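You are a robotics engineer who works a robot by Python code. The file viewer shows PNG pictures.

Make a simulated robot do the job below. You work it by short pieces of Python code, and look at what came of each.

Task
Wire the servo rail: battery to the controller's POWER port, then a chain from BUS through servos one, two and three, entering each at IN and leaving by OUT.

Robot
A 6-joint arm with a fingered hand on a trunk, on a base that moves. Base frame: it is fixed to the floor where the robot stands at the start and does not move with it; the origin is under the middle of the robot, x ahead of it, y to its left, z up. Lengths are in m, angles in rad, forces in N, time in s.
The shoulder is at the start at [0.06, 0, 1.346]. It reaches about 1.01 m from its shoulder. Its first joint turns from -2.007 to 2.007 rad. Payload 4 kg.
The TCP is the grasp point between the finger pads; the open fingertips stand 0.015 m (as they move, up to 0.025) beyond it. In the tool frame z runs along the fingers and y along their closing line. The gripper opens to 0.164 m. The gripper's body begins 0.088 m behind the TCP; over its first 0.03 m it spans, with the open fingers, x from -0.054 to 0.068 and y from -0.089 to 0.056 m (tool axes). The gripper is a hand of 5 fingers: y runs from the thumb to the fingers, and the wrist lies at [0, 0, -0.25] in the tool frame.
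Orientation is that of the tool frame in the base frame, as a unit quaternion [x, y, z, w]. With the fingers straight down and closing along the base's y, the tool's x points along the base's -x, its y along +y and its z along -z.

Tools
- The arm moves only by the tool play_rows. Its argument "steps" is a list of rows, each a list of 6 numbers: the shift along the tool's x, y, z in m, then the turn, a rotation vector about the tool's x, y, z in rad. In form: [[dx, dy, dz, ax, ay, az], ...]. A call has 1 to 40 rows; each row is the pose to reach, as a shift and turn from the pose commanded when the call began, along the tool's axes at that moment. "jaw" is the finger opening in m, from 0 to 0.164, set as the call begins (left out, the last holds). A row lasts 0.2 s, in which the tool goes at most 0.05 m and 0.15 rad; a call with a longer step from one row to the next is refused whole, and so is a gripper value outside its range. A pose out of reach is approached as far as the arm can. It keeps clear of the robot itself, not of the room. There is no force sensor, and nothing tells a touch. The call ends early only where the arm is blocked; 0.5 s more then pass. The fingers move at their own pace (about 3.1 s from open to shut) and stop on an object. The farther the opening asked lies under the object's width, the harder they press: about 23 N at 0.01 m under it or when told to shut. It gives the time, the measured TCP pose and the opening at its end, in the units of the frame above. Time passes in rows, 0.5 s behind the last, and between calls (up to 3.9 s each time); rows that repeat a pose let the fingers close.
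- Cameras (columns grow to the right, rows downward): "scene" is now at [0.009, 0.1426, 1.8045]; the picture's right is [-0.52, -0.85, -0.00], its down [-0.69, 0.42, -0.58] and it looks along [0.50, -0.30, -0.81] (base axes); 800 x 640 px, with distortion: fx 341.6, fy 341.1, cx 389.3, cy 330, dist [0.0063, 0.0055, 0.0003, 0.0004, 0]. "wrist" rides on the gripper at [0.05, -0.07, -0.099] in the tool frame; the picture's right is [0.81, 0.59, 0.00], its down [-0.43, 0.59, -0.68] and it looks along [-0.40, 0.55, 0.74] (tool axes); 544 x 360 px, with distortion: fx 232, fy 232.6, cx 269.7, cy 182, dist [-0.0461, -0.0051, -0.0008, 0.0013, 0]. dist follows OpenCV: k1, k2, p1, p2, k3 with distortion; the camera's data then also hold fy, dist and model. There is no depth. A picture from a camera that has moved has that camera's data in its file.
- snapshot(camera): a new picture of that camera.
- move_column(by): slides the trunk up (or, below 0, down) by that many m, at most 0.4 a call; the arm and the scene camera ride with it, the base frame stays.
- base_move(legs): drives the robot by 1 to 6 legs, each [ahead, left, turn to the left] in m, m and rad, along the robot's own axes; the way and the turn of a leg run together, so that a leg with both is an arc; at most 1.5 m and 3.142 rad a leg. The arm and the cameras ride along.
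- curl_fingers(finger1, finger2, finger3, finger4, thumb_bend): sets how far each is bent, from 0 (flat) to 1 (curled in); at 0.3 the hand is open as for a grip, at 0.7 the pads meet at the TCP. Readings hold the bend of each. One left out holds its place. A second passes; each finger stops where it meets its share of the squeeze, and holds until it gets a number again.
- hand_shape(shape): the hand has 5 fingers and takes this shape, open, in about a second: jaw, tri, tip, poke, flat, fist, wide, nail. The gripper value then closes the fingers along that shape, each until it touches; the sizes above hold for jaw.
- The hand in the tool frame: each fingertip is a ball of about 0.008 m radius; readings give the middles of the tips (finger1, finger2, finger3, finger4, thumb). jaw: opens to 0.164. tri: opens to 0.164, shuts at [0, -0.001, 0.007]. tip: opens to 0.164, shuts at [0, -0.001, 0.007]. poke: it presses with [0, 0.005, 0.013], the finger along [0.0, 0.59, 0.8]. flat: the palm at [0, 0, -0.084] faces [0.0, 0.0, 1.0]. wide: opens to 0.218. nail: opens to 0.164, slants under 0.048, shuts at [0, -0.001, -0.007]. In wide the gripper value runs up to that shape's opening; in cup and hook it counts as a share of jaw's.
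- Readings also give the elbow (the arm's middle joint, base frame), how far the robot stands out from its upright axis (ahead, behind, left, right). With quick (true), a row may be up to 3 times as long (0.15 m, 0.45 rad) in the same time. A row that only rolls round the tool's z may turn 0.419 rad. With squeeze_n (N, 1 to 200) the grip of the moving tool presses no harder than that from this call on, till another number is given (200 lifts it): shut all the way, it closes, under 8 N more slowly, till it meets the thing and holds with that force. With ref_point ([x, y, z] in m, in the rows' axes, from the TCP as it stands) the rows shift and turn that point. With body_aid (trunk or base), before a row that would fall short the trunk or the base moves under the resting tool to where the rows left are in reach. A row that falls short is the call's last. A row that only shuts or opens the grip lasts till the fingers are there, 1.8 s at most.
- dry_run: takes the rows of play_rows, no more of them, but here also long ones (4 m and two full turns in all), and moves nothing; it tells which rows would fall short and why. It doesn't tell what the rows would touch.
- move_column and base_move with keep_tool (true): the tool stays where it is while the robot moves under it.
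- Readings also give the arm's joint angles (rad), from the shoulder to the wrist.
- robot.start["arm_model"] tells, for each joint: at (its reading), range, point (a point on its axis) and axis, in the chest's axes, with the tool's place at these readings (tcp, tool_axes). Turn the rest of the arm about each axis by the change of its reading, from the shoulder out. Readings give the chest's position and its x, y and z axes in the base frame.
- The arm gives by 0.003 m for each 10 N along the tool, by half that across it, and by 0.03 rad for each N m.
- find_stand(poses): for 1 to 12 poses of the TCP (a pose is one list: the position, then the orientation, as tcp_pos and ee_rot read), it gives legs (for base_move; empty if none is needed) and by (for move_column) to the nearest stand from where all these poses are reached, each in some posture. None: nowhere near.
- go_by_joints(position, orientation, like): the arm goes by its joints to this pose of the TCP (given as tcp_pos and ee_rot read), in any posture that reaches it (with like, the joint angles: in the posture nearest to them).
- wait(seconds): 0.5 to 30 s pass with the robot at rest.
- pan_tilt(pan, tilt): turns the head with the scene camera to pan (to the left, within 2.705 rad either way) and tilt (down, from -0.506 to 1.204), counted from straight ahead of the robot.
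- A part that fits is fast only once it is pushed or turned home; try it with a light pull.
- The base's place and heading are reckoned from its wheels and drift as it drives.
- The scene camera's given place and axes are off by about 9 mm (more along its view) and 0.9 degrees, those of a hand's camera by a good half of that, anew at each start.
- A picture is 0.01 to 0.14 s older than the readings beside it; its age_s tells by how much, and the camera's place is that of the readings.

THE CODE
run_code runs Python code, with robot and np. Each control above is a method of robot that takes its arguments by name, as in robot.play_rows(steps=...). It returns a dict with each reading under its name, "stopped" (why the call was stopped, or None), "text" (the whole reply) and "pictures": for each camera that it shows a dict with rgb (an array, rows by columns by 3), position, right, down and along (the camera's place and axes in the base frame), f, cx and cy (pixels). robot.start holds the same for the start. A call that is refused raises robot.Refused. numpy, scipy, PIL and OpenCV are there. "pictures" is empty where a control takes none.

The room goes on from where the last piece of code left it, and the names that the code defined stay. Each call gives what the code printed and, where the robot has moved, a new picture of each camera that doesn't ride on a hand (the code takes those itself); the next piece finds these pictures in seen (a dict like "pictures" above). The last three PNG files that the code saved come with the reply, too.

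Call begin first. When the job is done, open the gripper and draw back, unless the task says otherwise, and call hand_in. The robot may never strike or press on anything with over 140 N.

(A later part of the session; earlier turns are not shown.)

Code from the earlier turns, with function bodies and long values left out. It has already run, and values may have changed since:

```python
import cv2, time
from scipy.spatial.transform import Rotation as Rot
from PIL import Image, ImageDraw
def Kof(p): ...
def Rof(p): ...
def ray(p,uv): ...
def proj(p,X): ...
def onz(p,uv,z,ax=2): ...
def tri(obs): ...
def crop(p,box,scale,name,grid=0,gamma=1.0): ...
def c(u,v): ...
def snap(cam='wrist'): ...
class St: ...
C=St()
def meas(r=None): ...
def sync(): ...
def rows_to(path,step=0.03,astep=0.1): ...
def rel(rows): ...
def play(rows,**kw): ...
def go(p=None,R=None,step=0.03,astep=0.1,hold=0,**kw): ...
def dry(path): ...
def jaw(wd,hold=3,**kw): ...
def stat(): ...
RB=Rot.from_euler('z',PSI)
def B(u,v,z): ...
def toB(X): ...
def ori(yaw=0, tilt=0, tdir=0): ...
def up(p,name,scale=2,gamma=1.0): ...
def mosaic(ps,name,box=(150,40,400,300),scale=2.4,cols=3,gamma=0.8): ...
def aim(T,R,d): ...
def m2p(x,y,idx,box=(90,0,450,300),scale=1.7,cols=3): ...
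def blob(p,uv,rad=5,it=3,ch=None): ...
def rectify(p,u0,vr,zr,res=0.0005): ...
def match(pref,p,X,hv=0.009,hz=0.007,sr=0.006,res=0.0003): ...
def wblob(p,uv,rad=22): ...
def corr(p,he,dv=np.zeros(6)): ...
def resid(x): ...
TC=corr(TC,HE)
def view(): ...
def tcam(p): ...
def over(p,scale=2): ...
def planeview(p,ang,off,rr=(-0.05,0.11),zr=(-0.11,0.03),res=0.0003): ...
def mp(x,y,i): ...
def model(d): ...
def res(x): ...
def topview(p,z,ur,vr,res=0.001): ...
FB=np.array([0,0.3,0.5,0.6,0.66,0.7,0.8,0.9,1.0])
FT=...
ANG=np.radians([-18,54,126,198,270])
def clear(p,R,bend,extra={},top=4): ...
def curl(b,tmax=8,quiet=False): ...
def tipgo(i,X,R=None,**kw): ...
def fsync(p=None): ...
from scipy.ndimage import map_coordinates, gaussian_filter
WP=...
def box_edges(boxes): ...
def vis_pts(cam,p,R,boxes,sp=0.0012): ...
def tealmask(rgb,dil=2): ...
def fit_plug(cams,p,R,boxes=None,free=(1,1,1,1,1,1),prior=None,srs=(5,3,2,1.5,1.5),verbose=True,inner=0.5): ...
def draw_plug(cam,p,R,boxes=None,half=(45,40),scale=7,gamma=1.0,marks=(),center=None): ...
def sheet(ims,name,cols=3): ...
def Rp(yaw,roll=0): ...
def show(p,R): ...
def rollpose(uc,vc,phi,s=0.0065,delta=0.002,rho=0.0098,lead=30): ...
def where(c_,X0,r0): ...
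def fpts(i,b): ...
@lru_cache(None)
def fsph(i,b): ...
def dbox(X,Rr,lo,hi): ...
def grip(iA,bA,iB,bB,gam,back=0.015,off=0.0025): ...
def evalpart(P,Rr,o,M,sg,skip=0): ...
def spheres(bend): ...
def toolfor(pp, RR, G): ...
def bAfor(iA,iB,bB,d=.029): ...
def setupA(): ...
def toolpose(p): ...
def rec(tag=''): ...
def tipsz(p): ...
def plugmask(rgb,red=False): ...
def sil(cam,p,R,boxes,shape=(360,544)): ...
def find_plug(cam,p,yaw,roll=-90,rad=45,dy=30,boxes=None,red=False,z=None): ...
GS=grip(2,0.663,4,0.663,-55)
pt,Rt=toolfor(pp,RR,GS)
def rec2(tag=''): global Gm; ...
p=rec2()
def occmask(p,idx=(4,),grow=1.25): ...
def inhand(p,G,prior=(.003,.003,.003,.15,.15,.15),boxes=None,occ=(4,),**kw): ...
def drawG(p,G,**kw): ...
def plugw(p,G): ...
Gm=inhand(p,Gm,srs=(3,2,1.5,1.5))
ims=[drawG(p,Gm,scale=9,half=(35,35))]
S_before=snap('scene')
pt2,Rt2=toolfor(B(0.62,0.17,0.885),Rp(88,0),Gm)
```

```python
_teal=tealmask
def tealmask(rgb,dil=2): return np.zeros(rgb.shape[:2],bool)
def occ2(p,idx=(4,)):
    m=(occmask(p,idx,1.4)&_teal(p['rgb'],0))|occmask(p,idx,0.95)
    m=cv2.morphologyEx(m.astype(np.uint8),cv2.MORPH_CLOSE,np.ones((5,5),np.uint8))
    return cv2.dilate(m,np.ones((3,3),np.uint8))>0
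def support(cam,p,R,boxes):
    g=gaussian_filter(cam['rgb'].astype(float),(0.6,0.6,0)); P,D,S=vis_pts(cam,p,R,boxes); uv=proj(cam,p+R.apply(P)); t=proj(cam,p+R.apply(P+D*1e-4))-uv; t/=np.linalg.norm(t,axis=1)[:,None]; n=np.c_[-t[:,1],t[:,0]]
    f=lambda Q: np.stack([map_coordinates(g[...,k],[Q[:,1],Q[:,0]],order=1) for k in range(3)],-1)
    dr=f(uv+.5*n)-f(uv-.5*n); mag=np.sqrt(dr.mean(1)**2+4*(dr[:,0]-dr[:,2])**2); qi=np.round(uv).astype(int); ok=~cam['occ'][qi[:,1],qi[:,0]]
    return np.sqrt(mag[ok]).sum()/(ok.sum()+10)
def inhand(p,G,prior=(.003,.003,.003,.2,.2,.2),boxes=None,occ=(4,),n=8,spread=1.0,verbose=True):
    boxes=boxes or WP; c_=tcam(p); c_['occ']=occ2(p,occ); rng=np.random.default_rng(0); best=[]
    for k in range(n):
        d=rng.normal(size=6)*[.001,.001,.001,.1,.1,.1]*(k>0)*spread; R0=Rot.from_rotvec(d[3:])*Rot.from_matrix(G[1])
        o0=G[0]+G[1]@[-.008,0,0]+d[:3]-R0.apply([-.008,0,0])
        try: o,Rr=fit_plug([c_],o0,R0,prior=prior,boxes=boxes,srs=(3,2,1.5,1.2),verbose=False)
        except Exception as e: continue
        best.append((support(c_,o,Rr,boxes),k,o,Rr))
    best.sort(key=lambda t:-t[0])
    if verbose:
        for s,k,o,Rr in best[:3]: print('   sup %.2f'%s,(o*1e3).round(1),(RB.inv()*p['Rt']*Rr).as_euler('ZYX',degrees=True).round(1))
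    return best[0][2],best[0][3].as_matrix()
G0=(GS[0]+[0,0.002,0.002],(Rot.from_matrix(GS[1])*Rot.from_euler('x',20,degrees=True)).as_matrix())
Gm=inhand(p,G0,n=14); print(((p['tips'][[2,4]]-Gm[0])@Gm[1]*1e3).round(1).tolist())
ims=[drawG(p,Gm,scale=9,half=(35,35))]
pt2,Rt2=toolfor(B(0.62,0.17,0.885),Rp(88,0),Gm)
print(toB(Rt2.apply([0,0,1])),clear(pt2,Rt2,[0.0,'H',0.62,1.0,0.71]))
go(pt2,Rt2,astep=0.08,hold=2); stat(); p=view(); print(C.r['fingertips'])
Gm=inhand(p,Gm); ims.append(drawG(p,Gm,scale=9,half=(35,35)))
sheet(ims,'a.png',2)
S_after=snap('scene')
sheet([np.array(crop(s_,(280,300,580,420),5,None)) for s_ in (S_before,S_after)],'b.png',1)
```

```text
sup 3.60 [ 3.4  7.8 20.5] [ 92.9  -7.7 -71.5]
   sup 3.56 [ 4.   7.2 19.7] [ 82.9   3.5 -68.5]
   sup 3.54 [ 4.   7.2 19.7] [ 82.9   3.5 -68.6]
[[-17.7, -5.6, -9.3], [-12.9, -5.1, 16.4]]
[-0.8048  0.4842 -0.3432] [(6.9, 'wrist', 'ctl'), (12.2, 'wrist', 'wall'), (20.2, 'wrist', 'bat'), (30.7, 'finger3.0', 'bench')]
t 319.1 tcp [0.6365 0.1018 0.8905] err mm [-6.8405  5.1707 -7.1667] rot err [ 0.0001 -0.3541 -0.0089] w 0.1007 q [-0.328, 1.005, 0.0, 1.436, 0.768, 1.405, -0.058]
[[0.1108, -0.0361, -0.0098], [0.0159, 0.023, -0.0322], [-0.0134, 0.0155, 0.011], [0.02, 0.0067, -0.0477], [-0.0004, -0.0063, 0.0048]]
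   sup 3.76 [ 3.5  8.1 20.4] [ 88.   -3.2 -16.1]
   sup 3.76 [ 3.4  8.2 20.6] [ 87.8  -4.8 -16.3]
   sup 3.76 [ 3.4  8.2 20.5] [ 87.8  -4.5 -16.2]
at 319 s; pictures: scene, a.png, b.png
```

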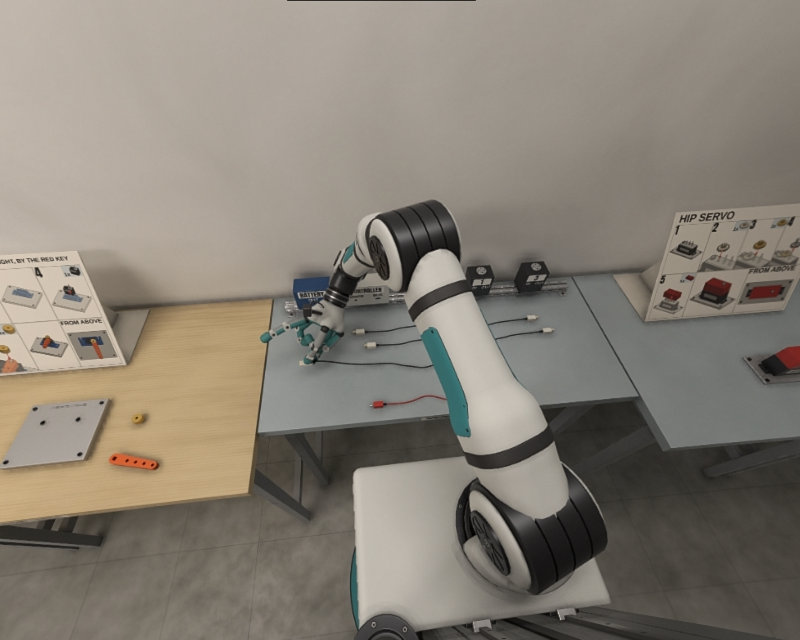

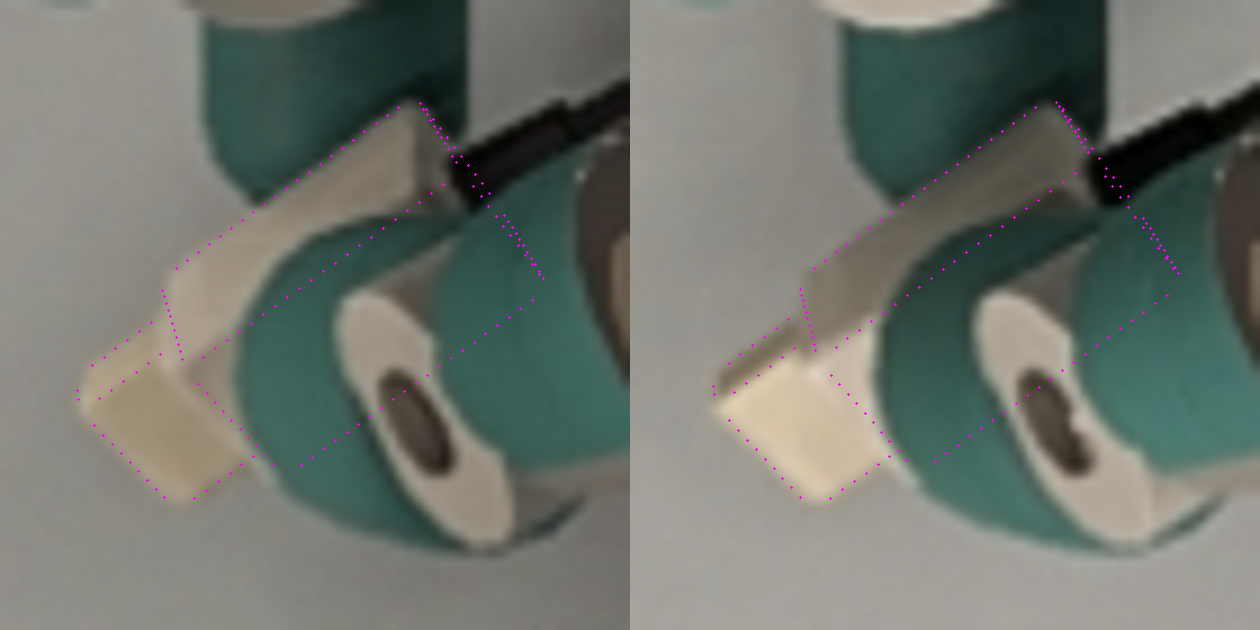

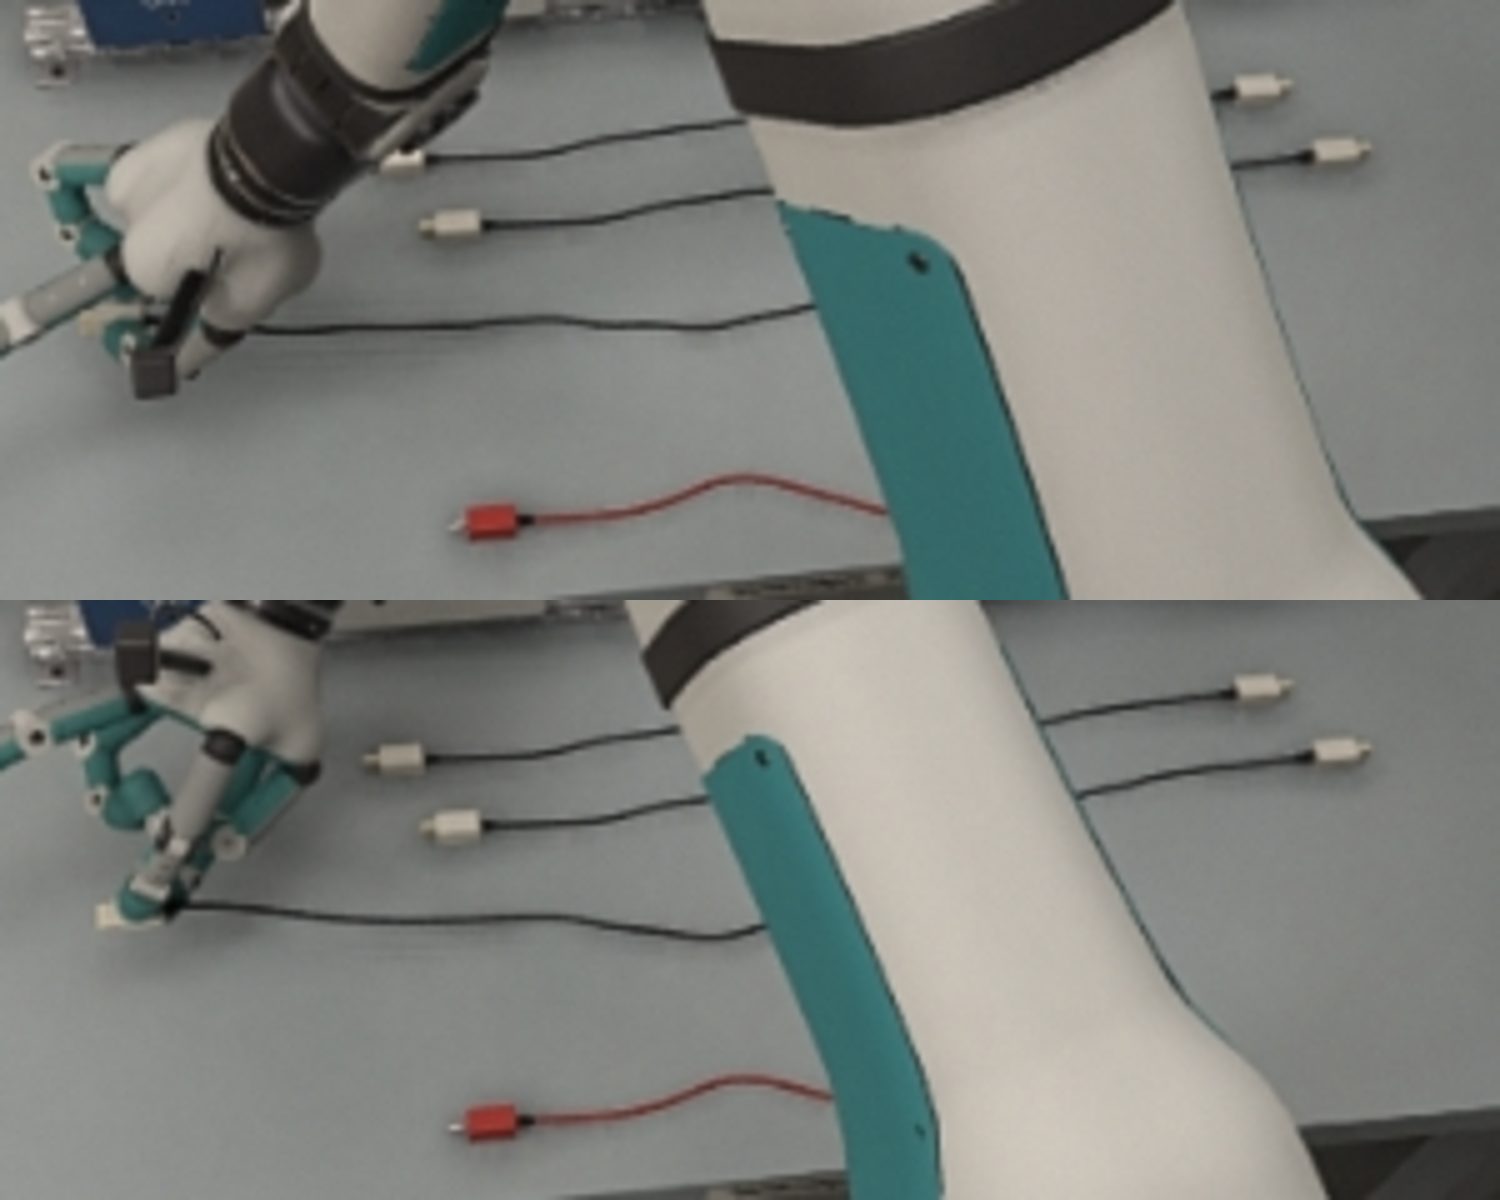

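```python
def play(rows,**kw):
    while rows:
        ch=rows[:40]; rows=rows[40:]
        r=robot.play_rows(steps=rel(ch),**kw); C.r=r
        pm,Rm=meas(); short='out of reach' in r['text'] or 'short' in r['text']
        if r['stopped'] or short or np.linalg.norm(pm-ch[-1][0])>0.02 or (Rm*ch[-1][1].inv()).magnitude()>0.1:
            print('STOPPED/SHORT',r['stopped'],pm-ch[-1][0],(Rm*ch[-1][1].inv()).as_rotvec()); print(r['text'][300:900])
            C.r=robot.wait(seconds=0.6); sync(); raise RuntimeError('move fell short')
        C.p,C.R=ch[-1]
    return True
print(C.r['text'])
fsync()
pt,Rt=toolfor(B(0.588,0.172,0.8266),Rp(95,-90),GS)
go(pt+[0,0,0.05],Rt,astep=0.1); go(pt+[0,0,0.012],Rt,hold=1); p=fsync(); ims=[]
go(pt+[0,0,0.002],Rt,step=0.005,hold=1); rec()
curl([None,None,0.60,None,0.60],tmax=1); rec()
go(C.p+[0,0,0.03]); go(C.p+B(0,-0.03,0),hold=1); p=rec()
pp,RR=find_plug(p,B(0.588,0.172,0.8266),95); cL=(pp,RR)
sheet(ims,'a.png',3)
```

```text
time_s: 319.1
tcp_pos: [0.6365, 0.1018, 0.8905]
ee_rot: [0.668, 0.588, -0.038, -0.455]
gripper_width: 0.1007
shape: fingers
bend: [0.06, 0.76, 0.62, 1.0, 0.71]
fingertips: [[0.1108, -0.0361, -0.0098], [0.0159, 0.023, -0.0322], [-0.0134, 0.0155, 0.011], [0.02, 0.0067, -0.0477], [-0.0004, -0.0063, 0.0048]]
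joint angles: [-0.328, 1.005, 0.0, 1.436, 0.768, 1.405, -0.058]
elbow: [0.4992, -0.1122, 1.3204]
out of reach, approached as far as the arm can: row 13 (row 13: joint 5 at its end (1 is at the shoulder); short by 0.004 m and 0.122 rad)
joints allow a turn about the tool's z of: [2.967, -2.967]
trunk travel left (down, up): [-0.691, 0.299]
robot x, y, heading: [0.134, -0.1813, -0.088]
stands out: [0.702, 0.333, 0.42, 0.314]
chest position: [0.1308, -0.1761, 1.1645]
chest axes: [[0.9959, -0.0905, -0.002], [0.0905, 0.9959, -0.0017], [0.0021, 0.0015, 1.0]]
head pan, tilt: [-0.099, 0.948]
 t 323.4 err [ 1.2 -0.8  1.9] bend [0.06, 0.76, 0.63, 1.0, 0.7] [-0.0102, 0.0158, 0.0103] [0.0006, -0.0072, 0.0049]
t 325.5 bend [0.06, 0.76, 0.61, 1.0, 0.58] tips [[0.1108, -0.0361, -0.0098], [0.0159, 0.023, -0.0322], [-0.0127, 0.0211, 0.0085], [0.02, 0.0067, -0.0477], [0.0004, -0.0323, 0.0067]]
 t 325.5 err [-0.7 -0.7  2.1] bend [0.06, 0.76, 0.61, 1.0, 0.58] [-0.0127, 0.0211, 0.0085] [0.0004, -0.0323, 0.0067]
 t 327.4 err [ 0.2 -1.3  0.4] bend [0.06, 0.76, 0.58, 1.0, 0.61] [-0.018, 0.0259, 0.0094] [0.0003, -0.0237, 0.0038]
fit n 103 rms px 0.21 sd [0.0917 0.1063 7.3238]
score 0.89
plug at [0.5926 0.1746 0.8266] yaw,pitch,roll [100.   0. -90.]
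at 327 s; pictures: scene, a.png
```

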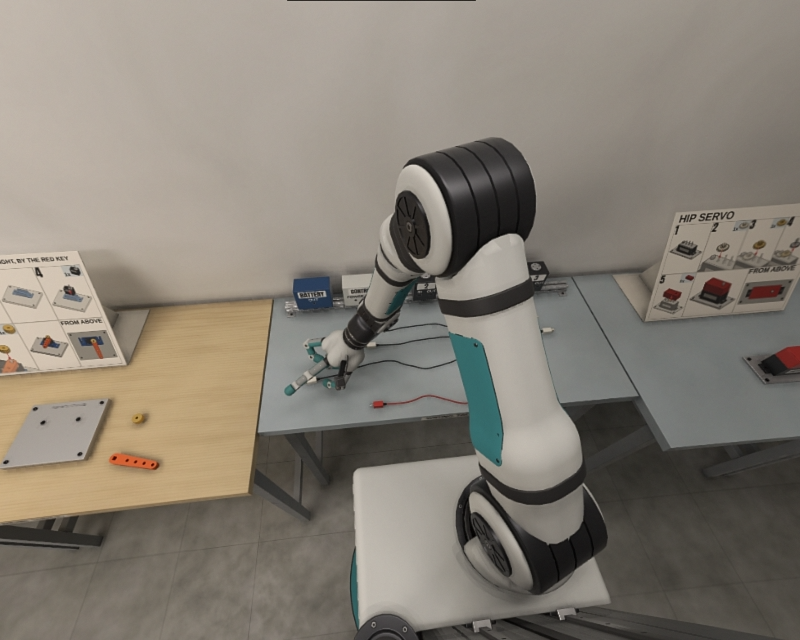

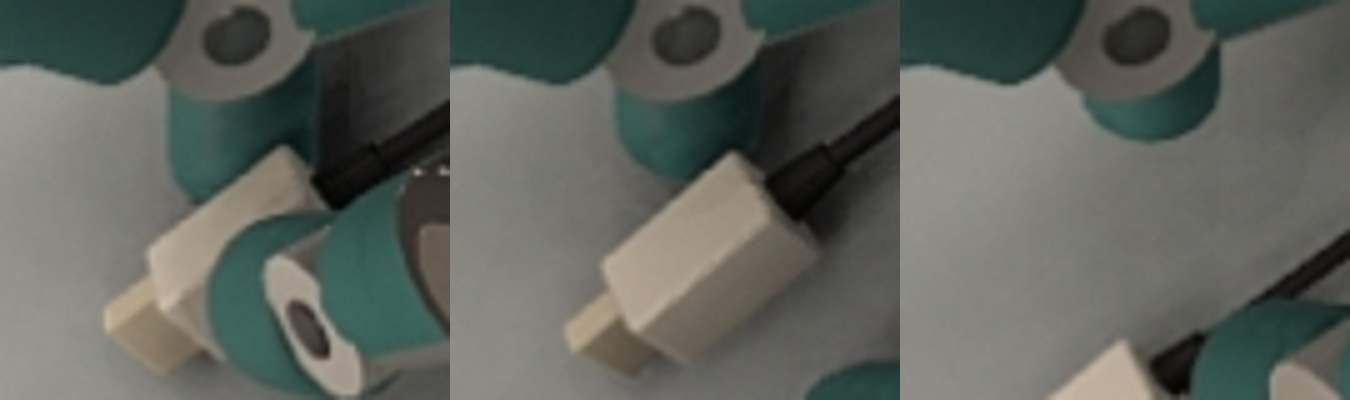

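```python
go(C.p+[0,0,0.06])
curl([0,None,0.45,0.5,0.45],quiet=True); curl([None,1.0,None,None,None]); curl([None,None,None,0.86,None]); curl([None,None,0.63,None,0.63])
p1=view(); im=over(p1); d=ImageDraw.Draw(im)
P,_,_=vis_pts(TC,Gm[0],Rot.from_matrix(Gm[1]),WP)
for uv in (proj(TC,Gm[0]+P@Gm[1].T)+.5)*2: d.point(tuple(uv),fill=(255,0,255))
im.rotate(180).save('a.png')
```

```text
t 342.9 bend [0.06, 1.0, 0.45, 0.5, 0.41] tips [[0.1108, -0.0361, -0.0098], [-0.0118, -0.0166, -0.0463], [-0.0358, 0.0486, 0.0062], [-0.0457, -0.0151, 0.0064], [0.0002, -0.0454, -0.0023]]
t 349.0 bend [0.06, 1.0, 0.45, 0.85, 0.45] tips [[0.1108, -0.0361, -0.0098], [-0.0118, -0.0175, -0.0468], [-0.0358, 0.0486, 0.0062], [0.0127, 0.0037, -0.0177], [-0.0003, -0.0596, 0.0063]]
t 353.4 bend [0.06, 1.0, 0.63, 0.85, 0.64] tips [[0.1108, -0.0361, -0.0098], [-0.0118, -0.0175, -0.0468], [-0.013, 0.0176, 0.007], [0.0127, 0.0037, -0.0177], [0.0, -0.0178, 0.0032]]
at 353 s; pictures: scene, a.png
```

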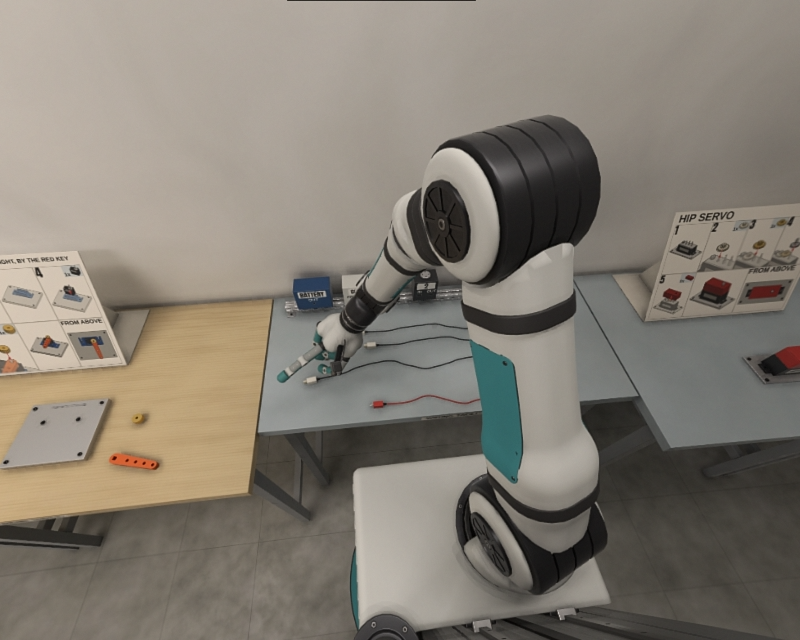

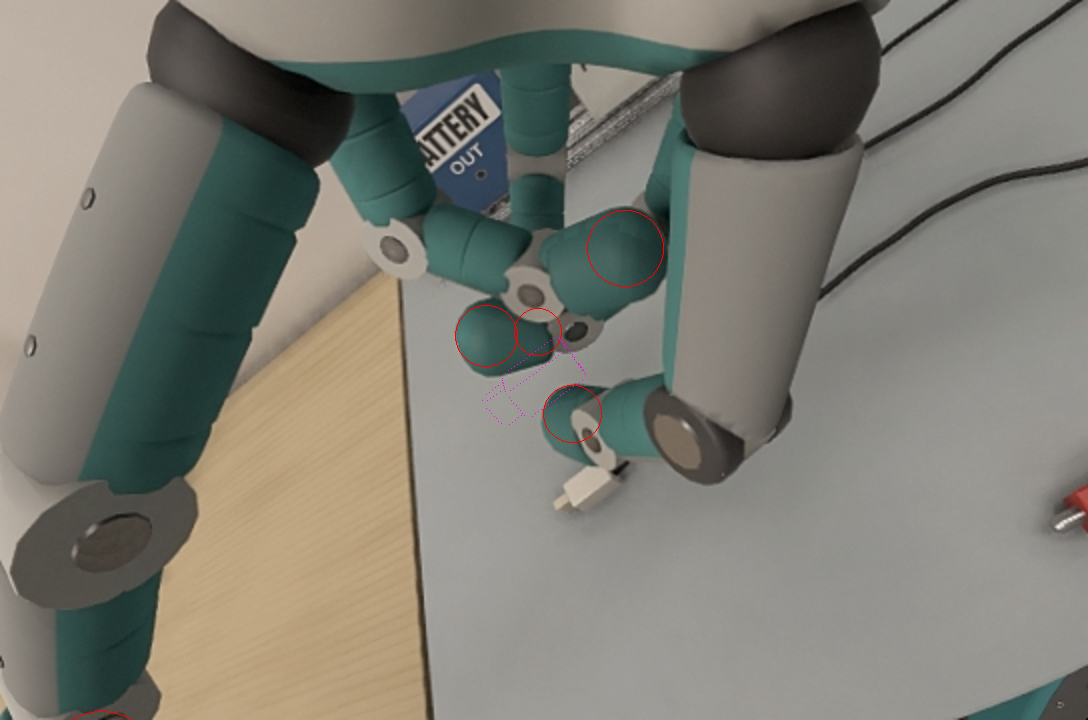

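```python
curl([None,None,None,0.88,None],tmax=2)
ST=[0.0,1.0,0.64,0.87,0.68]
def pathclear(path,st=None,extra={},skip=()):
    worst=(999,)
    for p_,R_ in rows_to(path,0.01,0.05):
        c_=[x for x in clear(p_,R_,st or ST,extra,top=8) if not any(s in x[1] and x[2]==e for s,e in skip)][0]
        if c_<worst: worst=c_
    return worst
def sgo(p,R=None,mind=8,st=None,extra={},skip=(),**kw):
    R=C.R if R is None else R
    w_=pathclear([(p,R)],st,extra,skip); assert w_[0]>=mind,('too near',w_)
    rows=rows_to([(p,R)],kw.get('step',0.03),kw.get('astep',0.1))
    if len(rows)>3:
        t=robot.dry_run(steps=rel(rows[:40]))['text']; assert 'every row is in reach' in t,t
    return go(p,R,**kw)
def avgsync(views):
    e=np.mean([(v['pt']+v['pm'])/2-v['pc'] for v in views],0); C.p=C.p+e
    er=Rot.concatenate([v[k]*v['Rc'].inv() for v in views for k in ('Rt','Rm')]).mean(); C.R=er*C.R; return e
def open_tips():
    curl([None,None,0.55,None,0.55],tmax=2,quiet=True); curl([None,None,0.62,None,0.615],tmax=2)
def hover(X,yaw,gam=-55,boxes=None,red=False,roll=-90,rad=45,back=0.015):
    global GS,pp,RR,ims
    GS=grip(2,0.663,4,0.663,gam,back=back)
    RR=Rp(yaw,roll); pt,Rt=toolfor(X,Rp(yaw,-90),GS); f=RR.apply([1,0,0])
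    sgo(pt-f*0.03+[0,0,0.07],Rt,astep=0.12); sgo(pt-f*0.03+[0,0,0.025],Rt,hold=2); p=view()
    pp,RR=find_plug(p,X,yaw,roll=roll,rad=rad,boxes=boxes,red=red); fsync(p); ims=[draw_plug(p,pp,RR,boxes=boxes,scale=5)]
    return p
open_tips()
X=B(0.732,0.0445,0.8266); print(clear(*toolfor(X,Rp(90,-90),GS),ST,top=6))
p=hover(X,90); sheet(ims,'a.png',1)
```

```text
t 355.0 bend [0.06, 1.0, 0.63, 0.86, 0.64] tips [[0.1108, -0.0361, -0.0098], [-0.0118, -0.0175, -0.0468], [-0.013, 0.0176, 0.007], [0.0127, 0.0039, -0.0196], [0.0, -0.0178, 0.0032]]
t 359.9 bend [0.06, 1.0, 0.62, 0.86, 0.61] tips [[0.1108, -0.0361, -0.0098], [-0.0118, -0.0175, -0.0468], [-0.0142, 0.0207, 0.0069], [0.0127, 0.0039, -0.0196], [-0.0001, -0.0232, 0.0042]]
[(-0.3, 'finger3.2', 'bench'), (1.2, 'thumb_bend.2', 'bench'), (20.0, 'finger4.0', 'bench'), (25.2, 'finger3.0', 'ctl'), (29.0, 'palm', 'ctl'), (32.3, 'finger2.2', 'bench')]
fit n 91 rms px 0.27 sd [0.1174 0.1512 7.9594]
score 0.83
plug at [0.7319 0.0415 0.8266] yaw,pitch,roll [ 89.2   0.  -90. ]
at 363 s; pictures: scene, a.png
```

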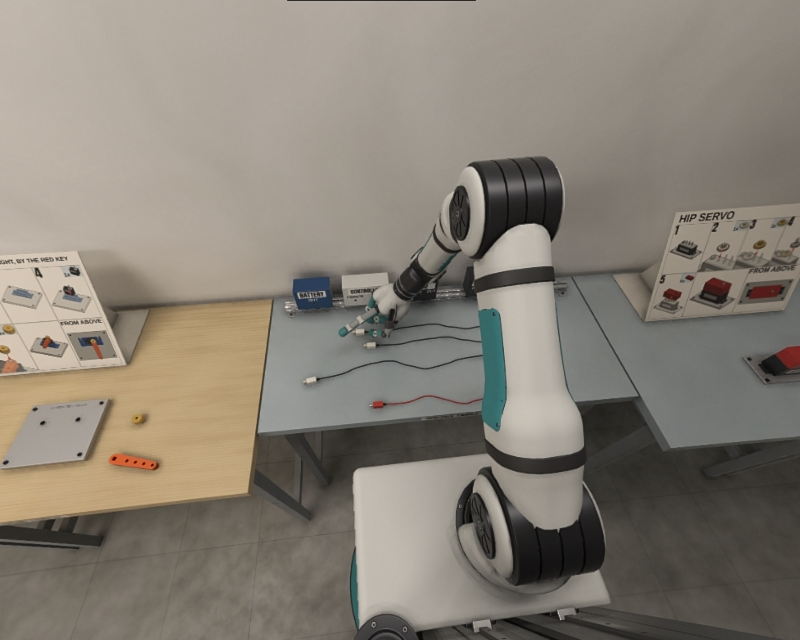

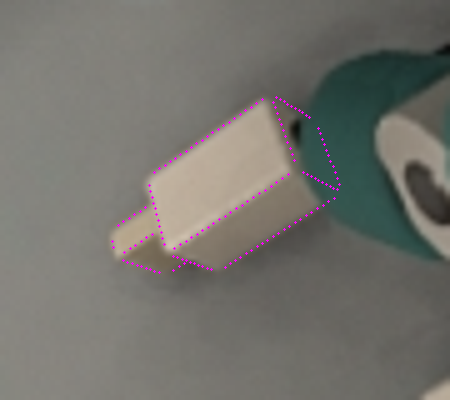

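```python
def occ2(p,idx=(4,3)):
    m=(occmask(p,idx,1.4)&_teal(p['rgb'],0))|occmask(p,idx,0.95)
    m=cv2.morphologyEx(m.astype(np.uint8),cv2.MORPH_CLOSE,np.ones((5,5),np.uint8))
    return cv2.dilate(m,np.ones((3,3),np.uint8))>0
def tipsin(p,G): return ((p['tips'][[2,4]]-G[0])@G[1]*1e3).round(1).tolist()
def descend(ztip=0.8305,boxes=None):
    global pp,RR,Gm
    def target():
        yaw=(RB.inv()*RR).as_euler('ZYX',degrees=True)[0]
        pt,Rt=toolfor(pp,Rp(yaw,-90),GS); pt[2]+=ztip-(pt+Rt.apply(fpts(2,0.65)[3]))[2]; return pt,Rt
    pt,Rt=target(); go(pt+[0,0,0.022],Rt); vs=[]; fits=[]
    for dz in (0.014,0.010,0.006):
        go(pt+[0,0,dz],Rt,hold=1); p=view(); p['occ']=occ2(p); vs.append(p)
        fits.append(fit_plug([p],pp,RR,boxes=boxes,free=(1,1,0,0,0,1),verbose=False,srs=(4,3,2,1.5)))
    print('sync',avgsync(vs)*1e3,'fits',[toB(f[0]).round(4).tolist() for f in fits])
    pp=np.mean([f[0] for f in fits],0); RR=Rot.concatenate([f[1] for f in fits]).mean(); show(pp,RR)
    pt,Rt=target(); t0=np.array(C.r['fingertips'])
    go(pt+[0,0,0.002],Rt); go(pt,Rt,hold=1); p=rec('low'); print('tips z',tipsz(p),'moved',np.abs(np.array(C.r['fingertips'])-t0).max())
    Gm=(C.R.inv().apply(pp-C.p),(C.R.inv()*RR).as_matrix()); print(tipsin(p,Gm))
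    return p
def pinch(sq=10,b=(0.70,0.70)):
    play([(C.p,C.R)],squeeze_n=sq); C.r=robot.curl_fingers(finger3=b[0],thumb_bend=b[1]); rec('close')
    C.r=robot.wait(seconds=1.5); rec('wait')
    go(C.p+[0,0,0.008],step=0.004); go(C.p+[0,0,0.022],step=0.011); p=rec('lifted')
    print('dist %.1f'%(1e3*np.linalg.norm(p['tips'][2]-p['tips'][4]))); return p
p=descend(); p=pinch(); sheet(ims,'a.png',3)
```

```text
sync [ 0.799  -0.932   0.1567] fits [[0.7314, 0.0414, 0.8266], [0.7335, 0.0412, 0.8266], [0.7321, 0.0414, 0.8266]]
plug at [0.7323 0.0413 0.8266] yaw,pitch,roll [ 89.9   0.  -90. ]
low t 366.4 err [-0.6  0.1  0.5] bend [0.06, 1.0, 0.62, 0.86, 0.61] [-0.0142, 0.0207, 0.0069] [-0.0001, -0.0232, 0.0042]
tips z [0.8307 0.8327] moved 0.0
[[-17.0, -3.1, -24.1], [-18.7, -5.3, 22.0]]
close t 368.0 err [-0.7  0.1  0.6] bend [0.06, 1.0, 0.65, 0.86, 0.7] [-0.0097, 0.0136, 0.0075] [0.0002, -0.0101, 0.006]
wait t 369.5 err [-0.8  0.4  2.4] bend [0.06, 1.0, 0.62, 0.86, 0.73] [-0.0113, 0.0171, 0.0113] [-0.0002, -0.0043, 0.0048]
lifted t 371.6 err [-0.2  2.   1.1] bend [0.06, 1.0, 0.61, 0.86, 0.71] [-0.0215, 0.0093, 0.0115] [-0.0005, -0.0033, 0.0029]
dist 26.0
at 372 s; pictures: scene, a.png
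```

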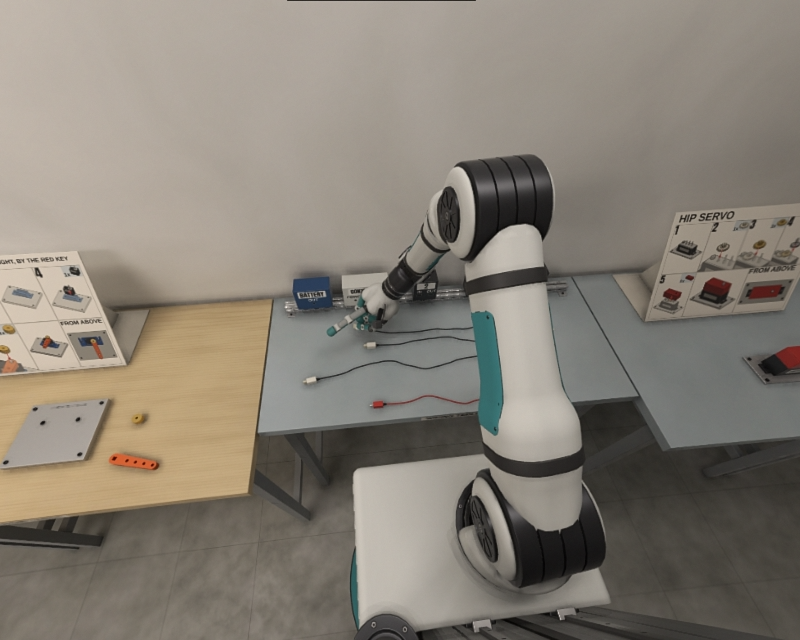

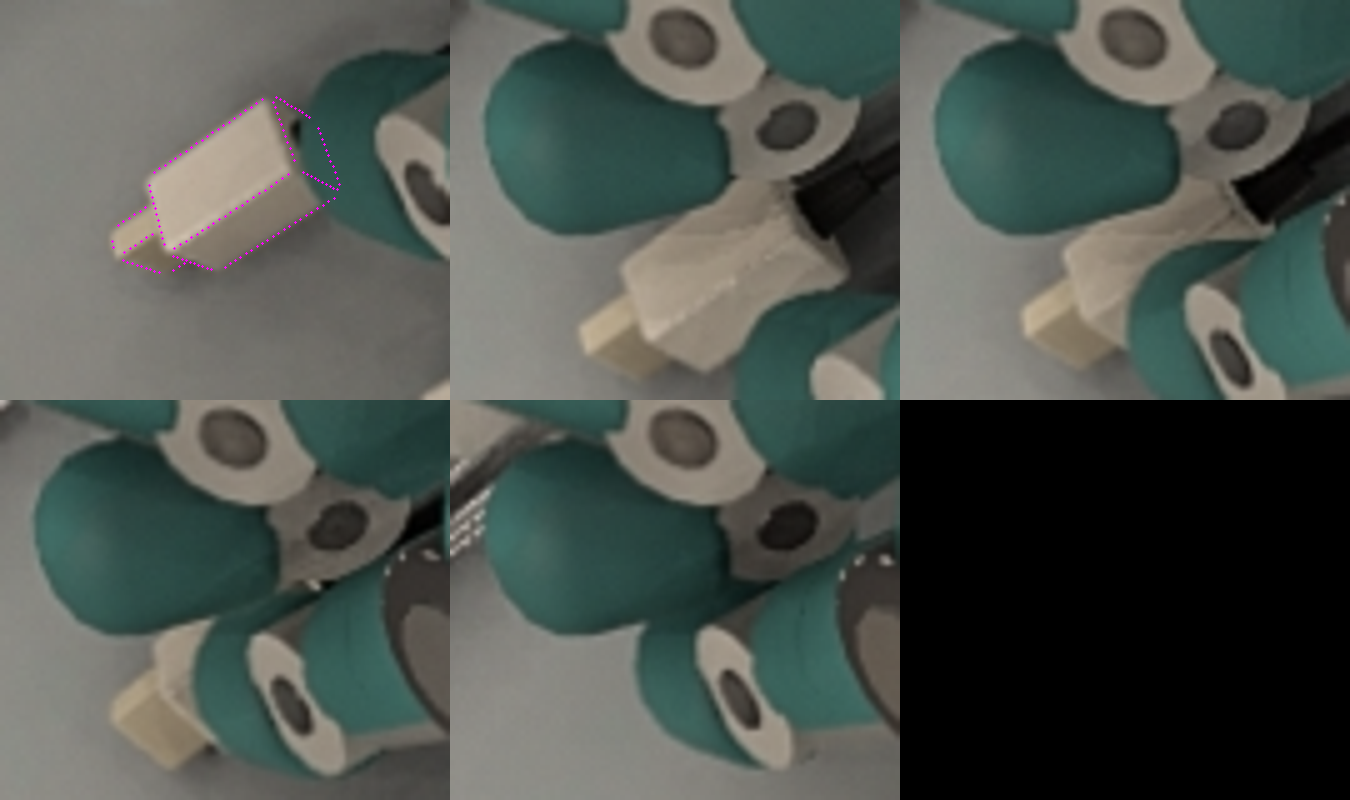

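```python
p=view(); over(p).rotate(180).save('a.png'); crop(seen['scene'],(300,280,480,400),7,'b.png')
```

```text
at 372 s; pictures: a.png, b.png
```

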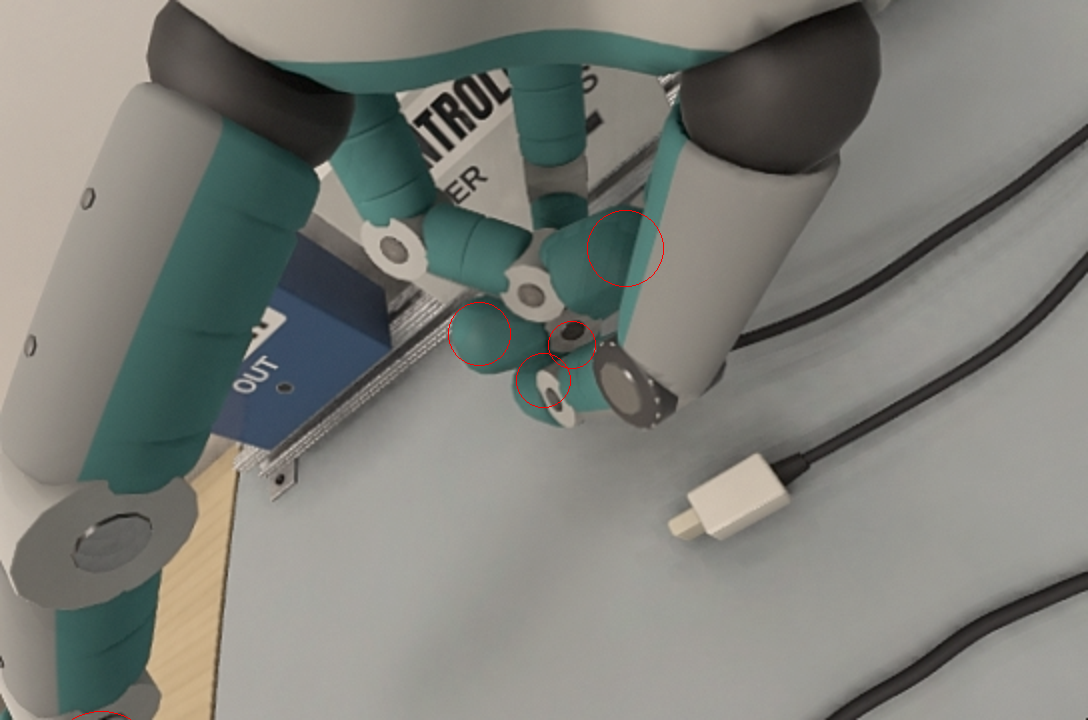

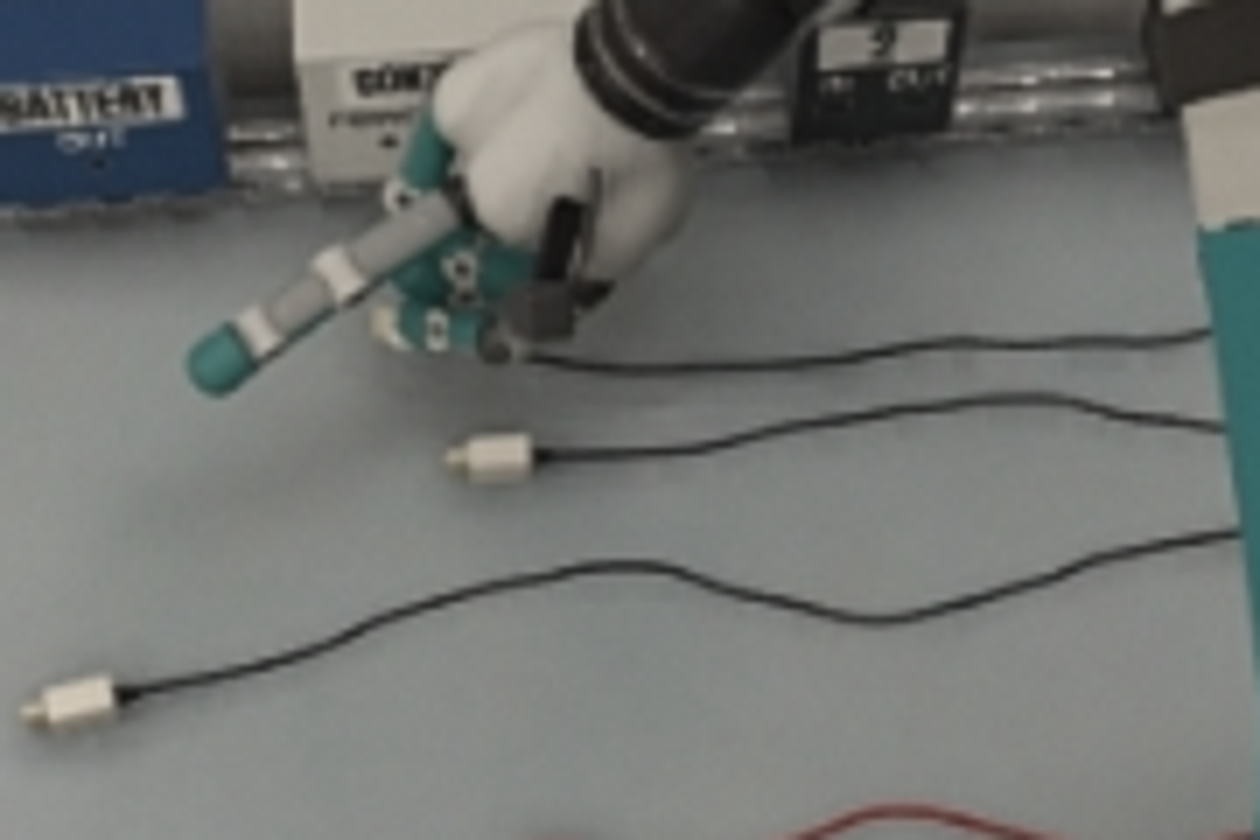

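```python
ims=[]
go(C.p+B(0,-0.088,-0.010),step=0.015); rec('moved')
play([(C.p,C.R)],squeeze_n=5); rec('sq5')
C.r=robot.wait(seconds=1.5); rec('wait')
C.r=robot.curl_fingers(finger3=0.70,thumb_bend=0.70); rec('again')
C.r=robot.wait(seconds=1.5); rec('wait')
C.r=robot.wait(seconds=1.5); rec('wait')
sheet(ims,'a.png',3)
```

```text
moved t 373.4 err [-1.   0.8 -0.3] bend [0.06, 1.0, 0.63, 0.86, 0.71] [-0.0227, 0.0054, 0.0112] [0.0004, -0.0041, 0.0035]
sq5 t 373.6 err [-0.9  0.7 -0.3] bend [0.06, 1.0, 0.63, 0.86, 0.71] [-0.0227, 0.0054, 0.0112] [0.0004, -0.0041, 0.0035]
wait t 375.1 err [-0.9  0.8 -0.2] bend [0.06, 1.0, 0.63, 0.86, 0.71] [-0.0227, 0.0054, 0.0112] [0.0004, -0.0041, 0.0035]
again t 376.4 err [-0.9  0.8 -0.2] bend [0.06, 1.0, 0.68, 0.86, 0.71] [-0.01, 0.0054, 0.0083] [0.0004, -0.0041, 0.0035]
wait t 377.9 err [-0.9  0.8 -0.2] bend [0.06, 1.0, 0.68, 0.86, 0.71] [-0.0073, 0.0068, 0.0078] [0.0004, -0.0041, 0.0035]
wait t 379.4 err [-0.9  0.8 -0.2] bend [0.06, 1.0, 0.68, 0.86, 0.71] [-0.0073, 0.0068, 0.0078] [0.0004, -0.0041, 0.0035]
at 379 s; pictures: scene, a.png
```

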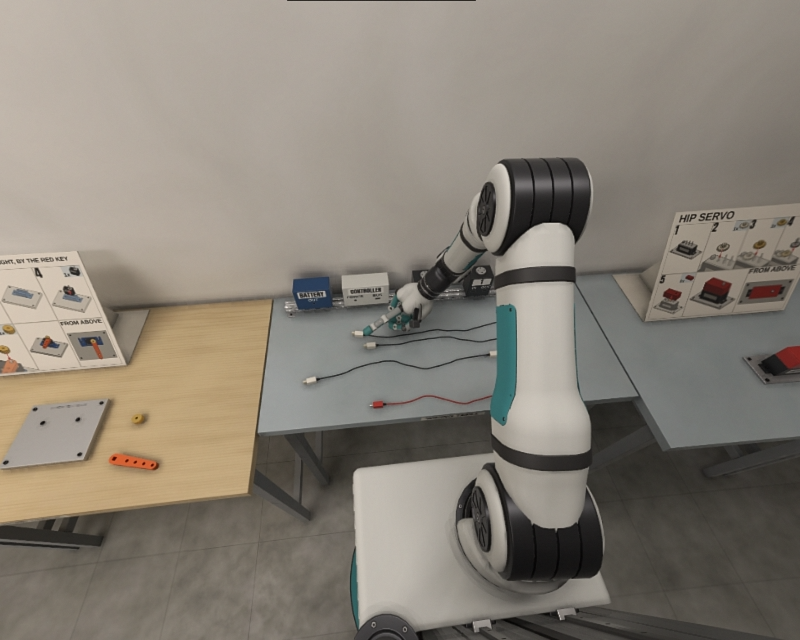

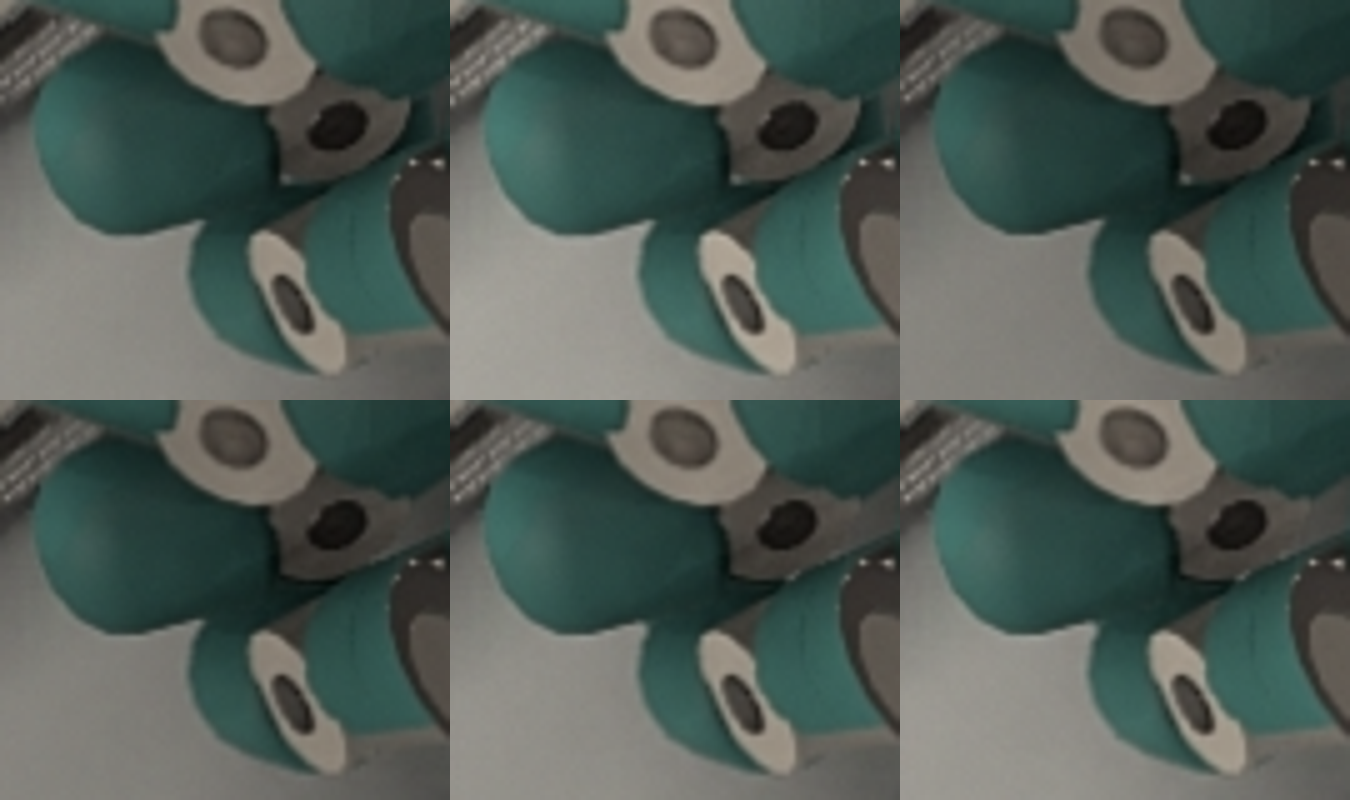

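```python
def rad(i,r_,z): return np.array([r_*np.cos(ANG[i]),r_*np.sin(ANG[i]),z])
def grip2(tA,tB,gam,back=0.015,off=0.004):
    n=(tB-tA)/np.linalg.norm(tB-tA); zz=np.array([0,0,1.])-n*n[2]; zz/=np.linalg.norm(zz); w=np.cross(n,zz)
    f=np.cos(np.radians(gam))*zz+np.sin(np.radians(gam))*w; y=np.cross(n,f); sg=-np.sign(y[2])
    return (tA+tB)/2+f*back-y*sg*off,np.c_[f,y,n],sg
TA,TB=rad(2,0.0145,0.0075),rad(4,0.0135,0.0048)
def hover(X,yaw,gam=-55,boxes=None,red=False,roll=-90,rad_=45,back=0.015):
    global GS,pp,RR,ims
    GS=grip2(TA,TB,gam,back=back)
    RR=Rp(yaw,roll); pt,Rt=toolfor(X,Rp(yaw,-90),GS); f=RR.apply([1,0,0])
    if np.linalg.norm((pt-C.p)[:2])>0.08 or (Rt*C.R.inv()).magnitude()>0.3: sgo(pt-f*0.03+[0,0,0.07],Rt,astep=0.12)
    sgo(pt-f*0.03+[0,0,0.025],Rt,hold=2); p=view()
    pp,RR=find_plug(p,X,yaw,roll=roll,rad=rad_,boxes=boxes,red=red); fsync(p); ims=[draw_plug(p,pp,RR,boxes=boxes,scale=5)]
    return p
def pinch(sq=3,b=(0.70,0.685)):
    play([(C.p,C.R)],squeeze_n=sq); C.r=robot.curl_fingers(finger3=b[0],thumb_bend=b[1]); p=rec('close')
    for _ in range(3):
        if np.linalg.norm(p['tips'][2]-p['tips'][4])<0.0295: break
        C.r=robot.wait(seconds=0.5); p=rec('wait')
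    go(C.p+[0,0,0.008],step=0.008); p=rec('lifted')
    print('dist %.1f'%(1e3*np.linalg.norm(p['tips'][2]-p['tips'][4]))); return p
go(C.p+[0,0,0.015]); open_tips()
p=hover(B(0.728,0.042,0.8266),90)
p=descend(ztip=0.8310); p=pinch(); sheet(ims,'a.png',3)
```

```text
t 384.7 bend [0.06, 1.0, 0.62, 0.86, 0.61] tips [[0.1108, -0.0361, -0.0098], [-0.0118, -0.0175, -0.0468], [-0.0138, 0.0202, 0.0056], [0.0121, 0.0049, -0.0195], [0.0, -0.0221, 0.0032]]
fit n 110 rms px 0.24 sd [0.0978 0.1178 6.5548]
score 0.83
plug at [0.7295 0.0439 0.8266] yaw,pitch,roll [ 76.7   0.  -90. ]
sync [0.0205 1.3248 1.8559] fits [[0.7301, 0.0443, 0.8266], [0.7297, 0.043, 0.8266], [0.7284, 0.0441, 0.8266]]
plug at [0.7294 0.0438 0.8266] yaw,pitch,roll [ 77.5   0.  -90. ]
low t 391.3 err [ 0.4 -0.3  1.5] bend [0.06, 1.0, 0.62, 0.86, 0.6] [-0.0138, 0.0202, 0.0056] [-0.0004, -0.0203, -0.0012]
tips z [0.8338 0.8358] moved 0.0044
[[-18.5, -5.4, -22.9], [-20.2, -7.2, 20.3]]
close t 392.9 err [ 0.2 -0.7 -0.1] bend [0.06, 1.0, 0.64, 0.86, 0.63] [-0.0113, 0.0175, 0.0059] [-0.0001, -0.0137, -0.003]
wait t 393.4 err [ 0.2 -0.7  0. ] bend [0.06, 1.0, 0.64, 0.86, 0.64] [-0.0114, 0.0161, 0.0058] [0.0001, -0.0121, -0.0046]
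wait t 393.9 err [ 0.2 -0.7 -0. ] bend [0.06, 1.0, 0.65, 0.86, 0.94] [-0.0112, 0.0145, 0.006] [0.0003, -0.0113, -0.0043]
wait t 394.4 err [ 0.2 -0.7 -0. ] bend [0.06, 1.0, 0.66, 0.86, 0.64] [-0.0101, 0.014, 0.0076] [0.0003, -0.0113, -0.0043]
lifted t 395.3 err [-0.6 -0.5  0.7] bend [0.06, 1.0, 0.67, 0.86, 0.64] [-0.0084, 0.0127, 0.0068] [0.0003, -0.0113, -0.0043]
dist 27.8
at 395 s; pictures: scene, a.png
```

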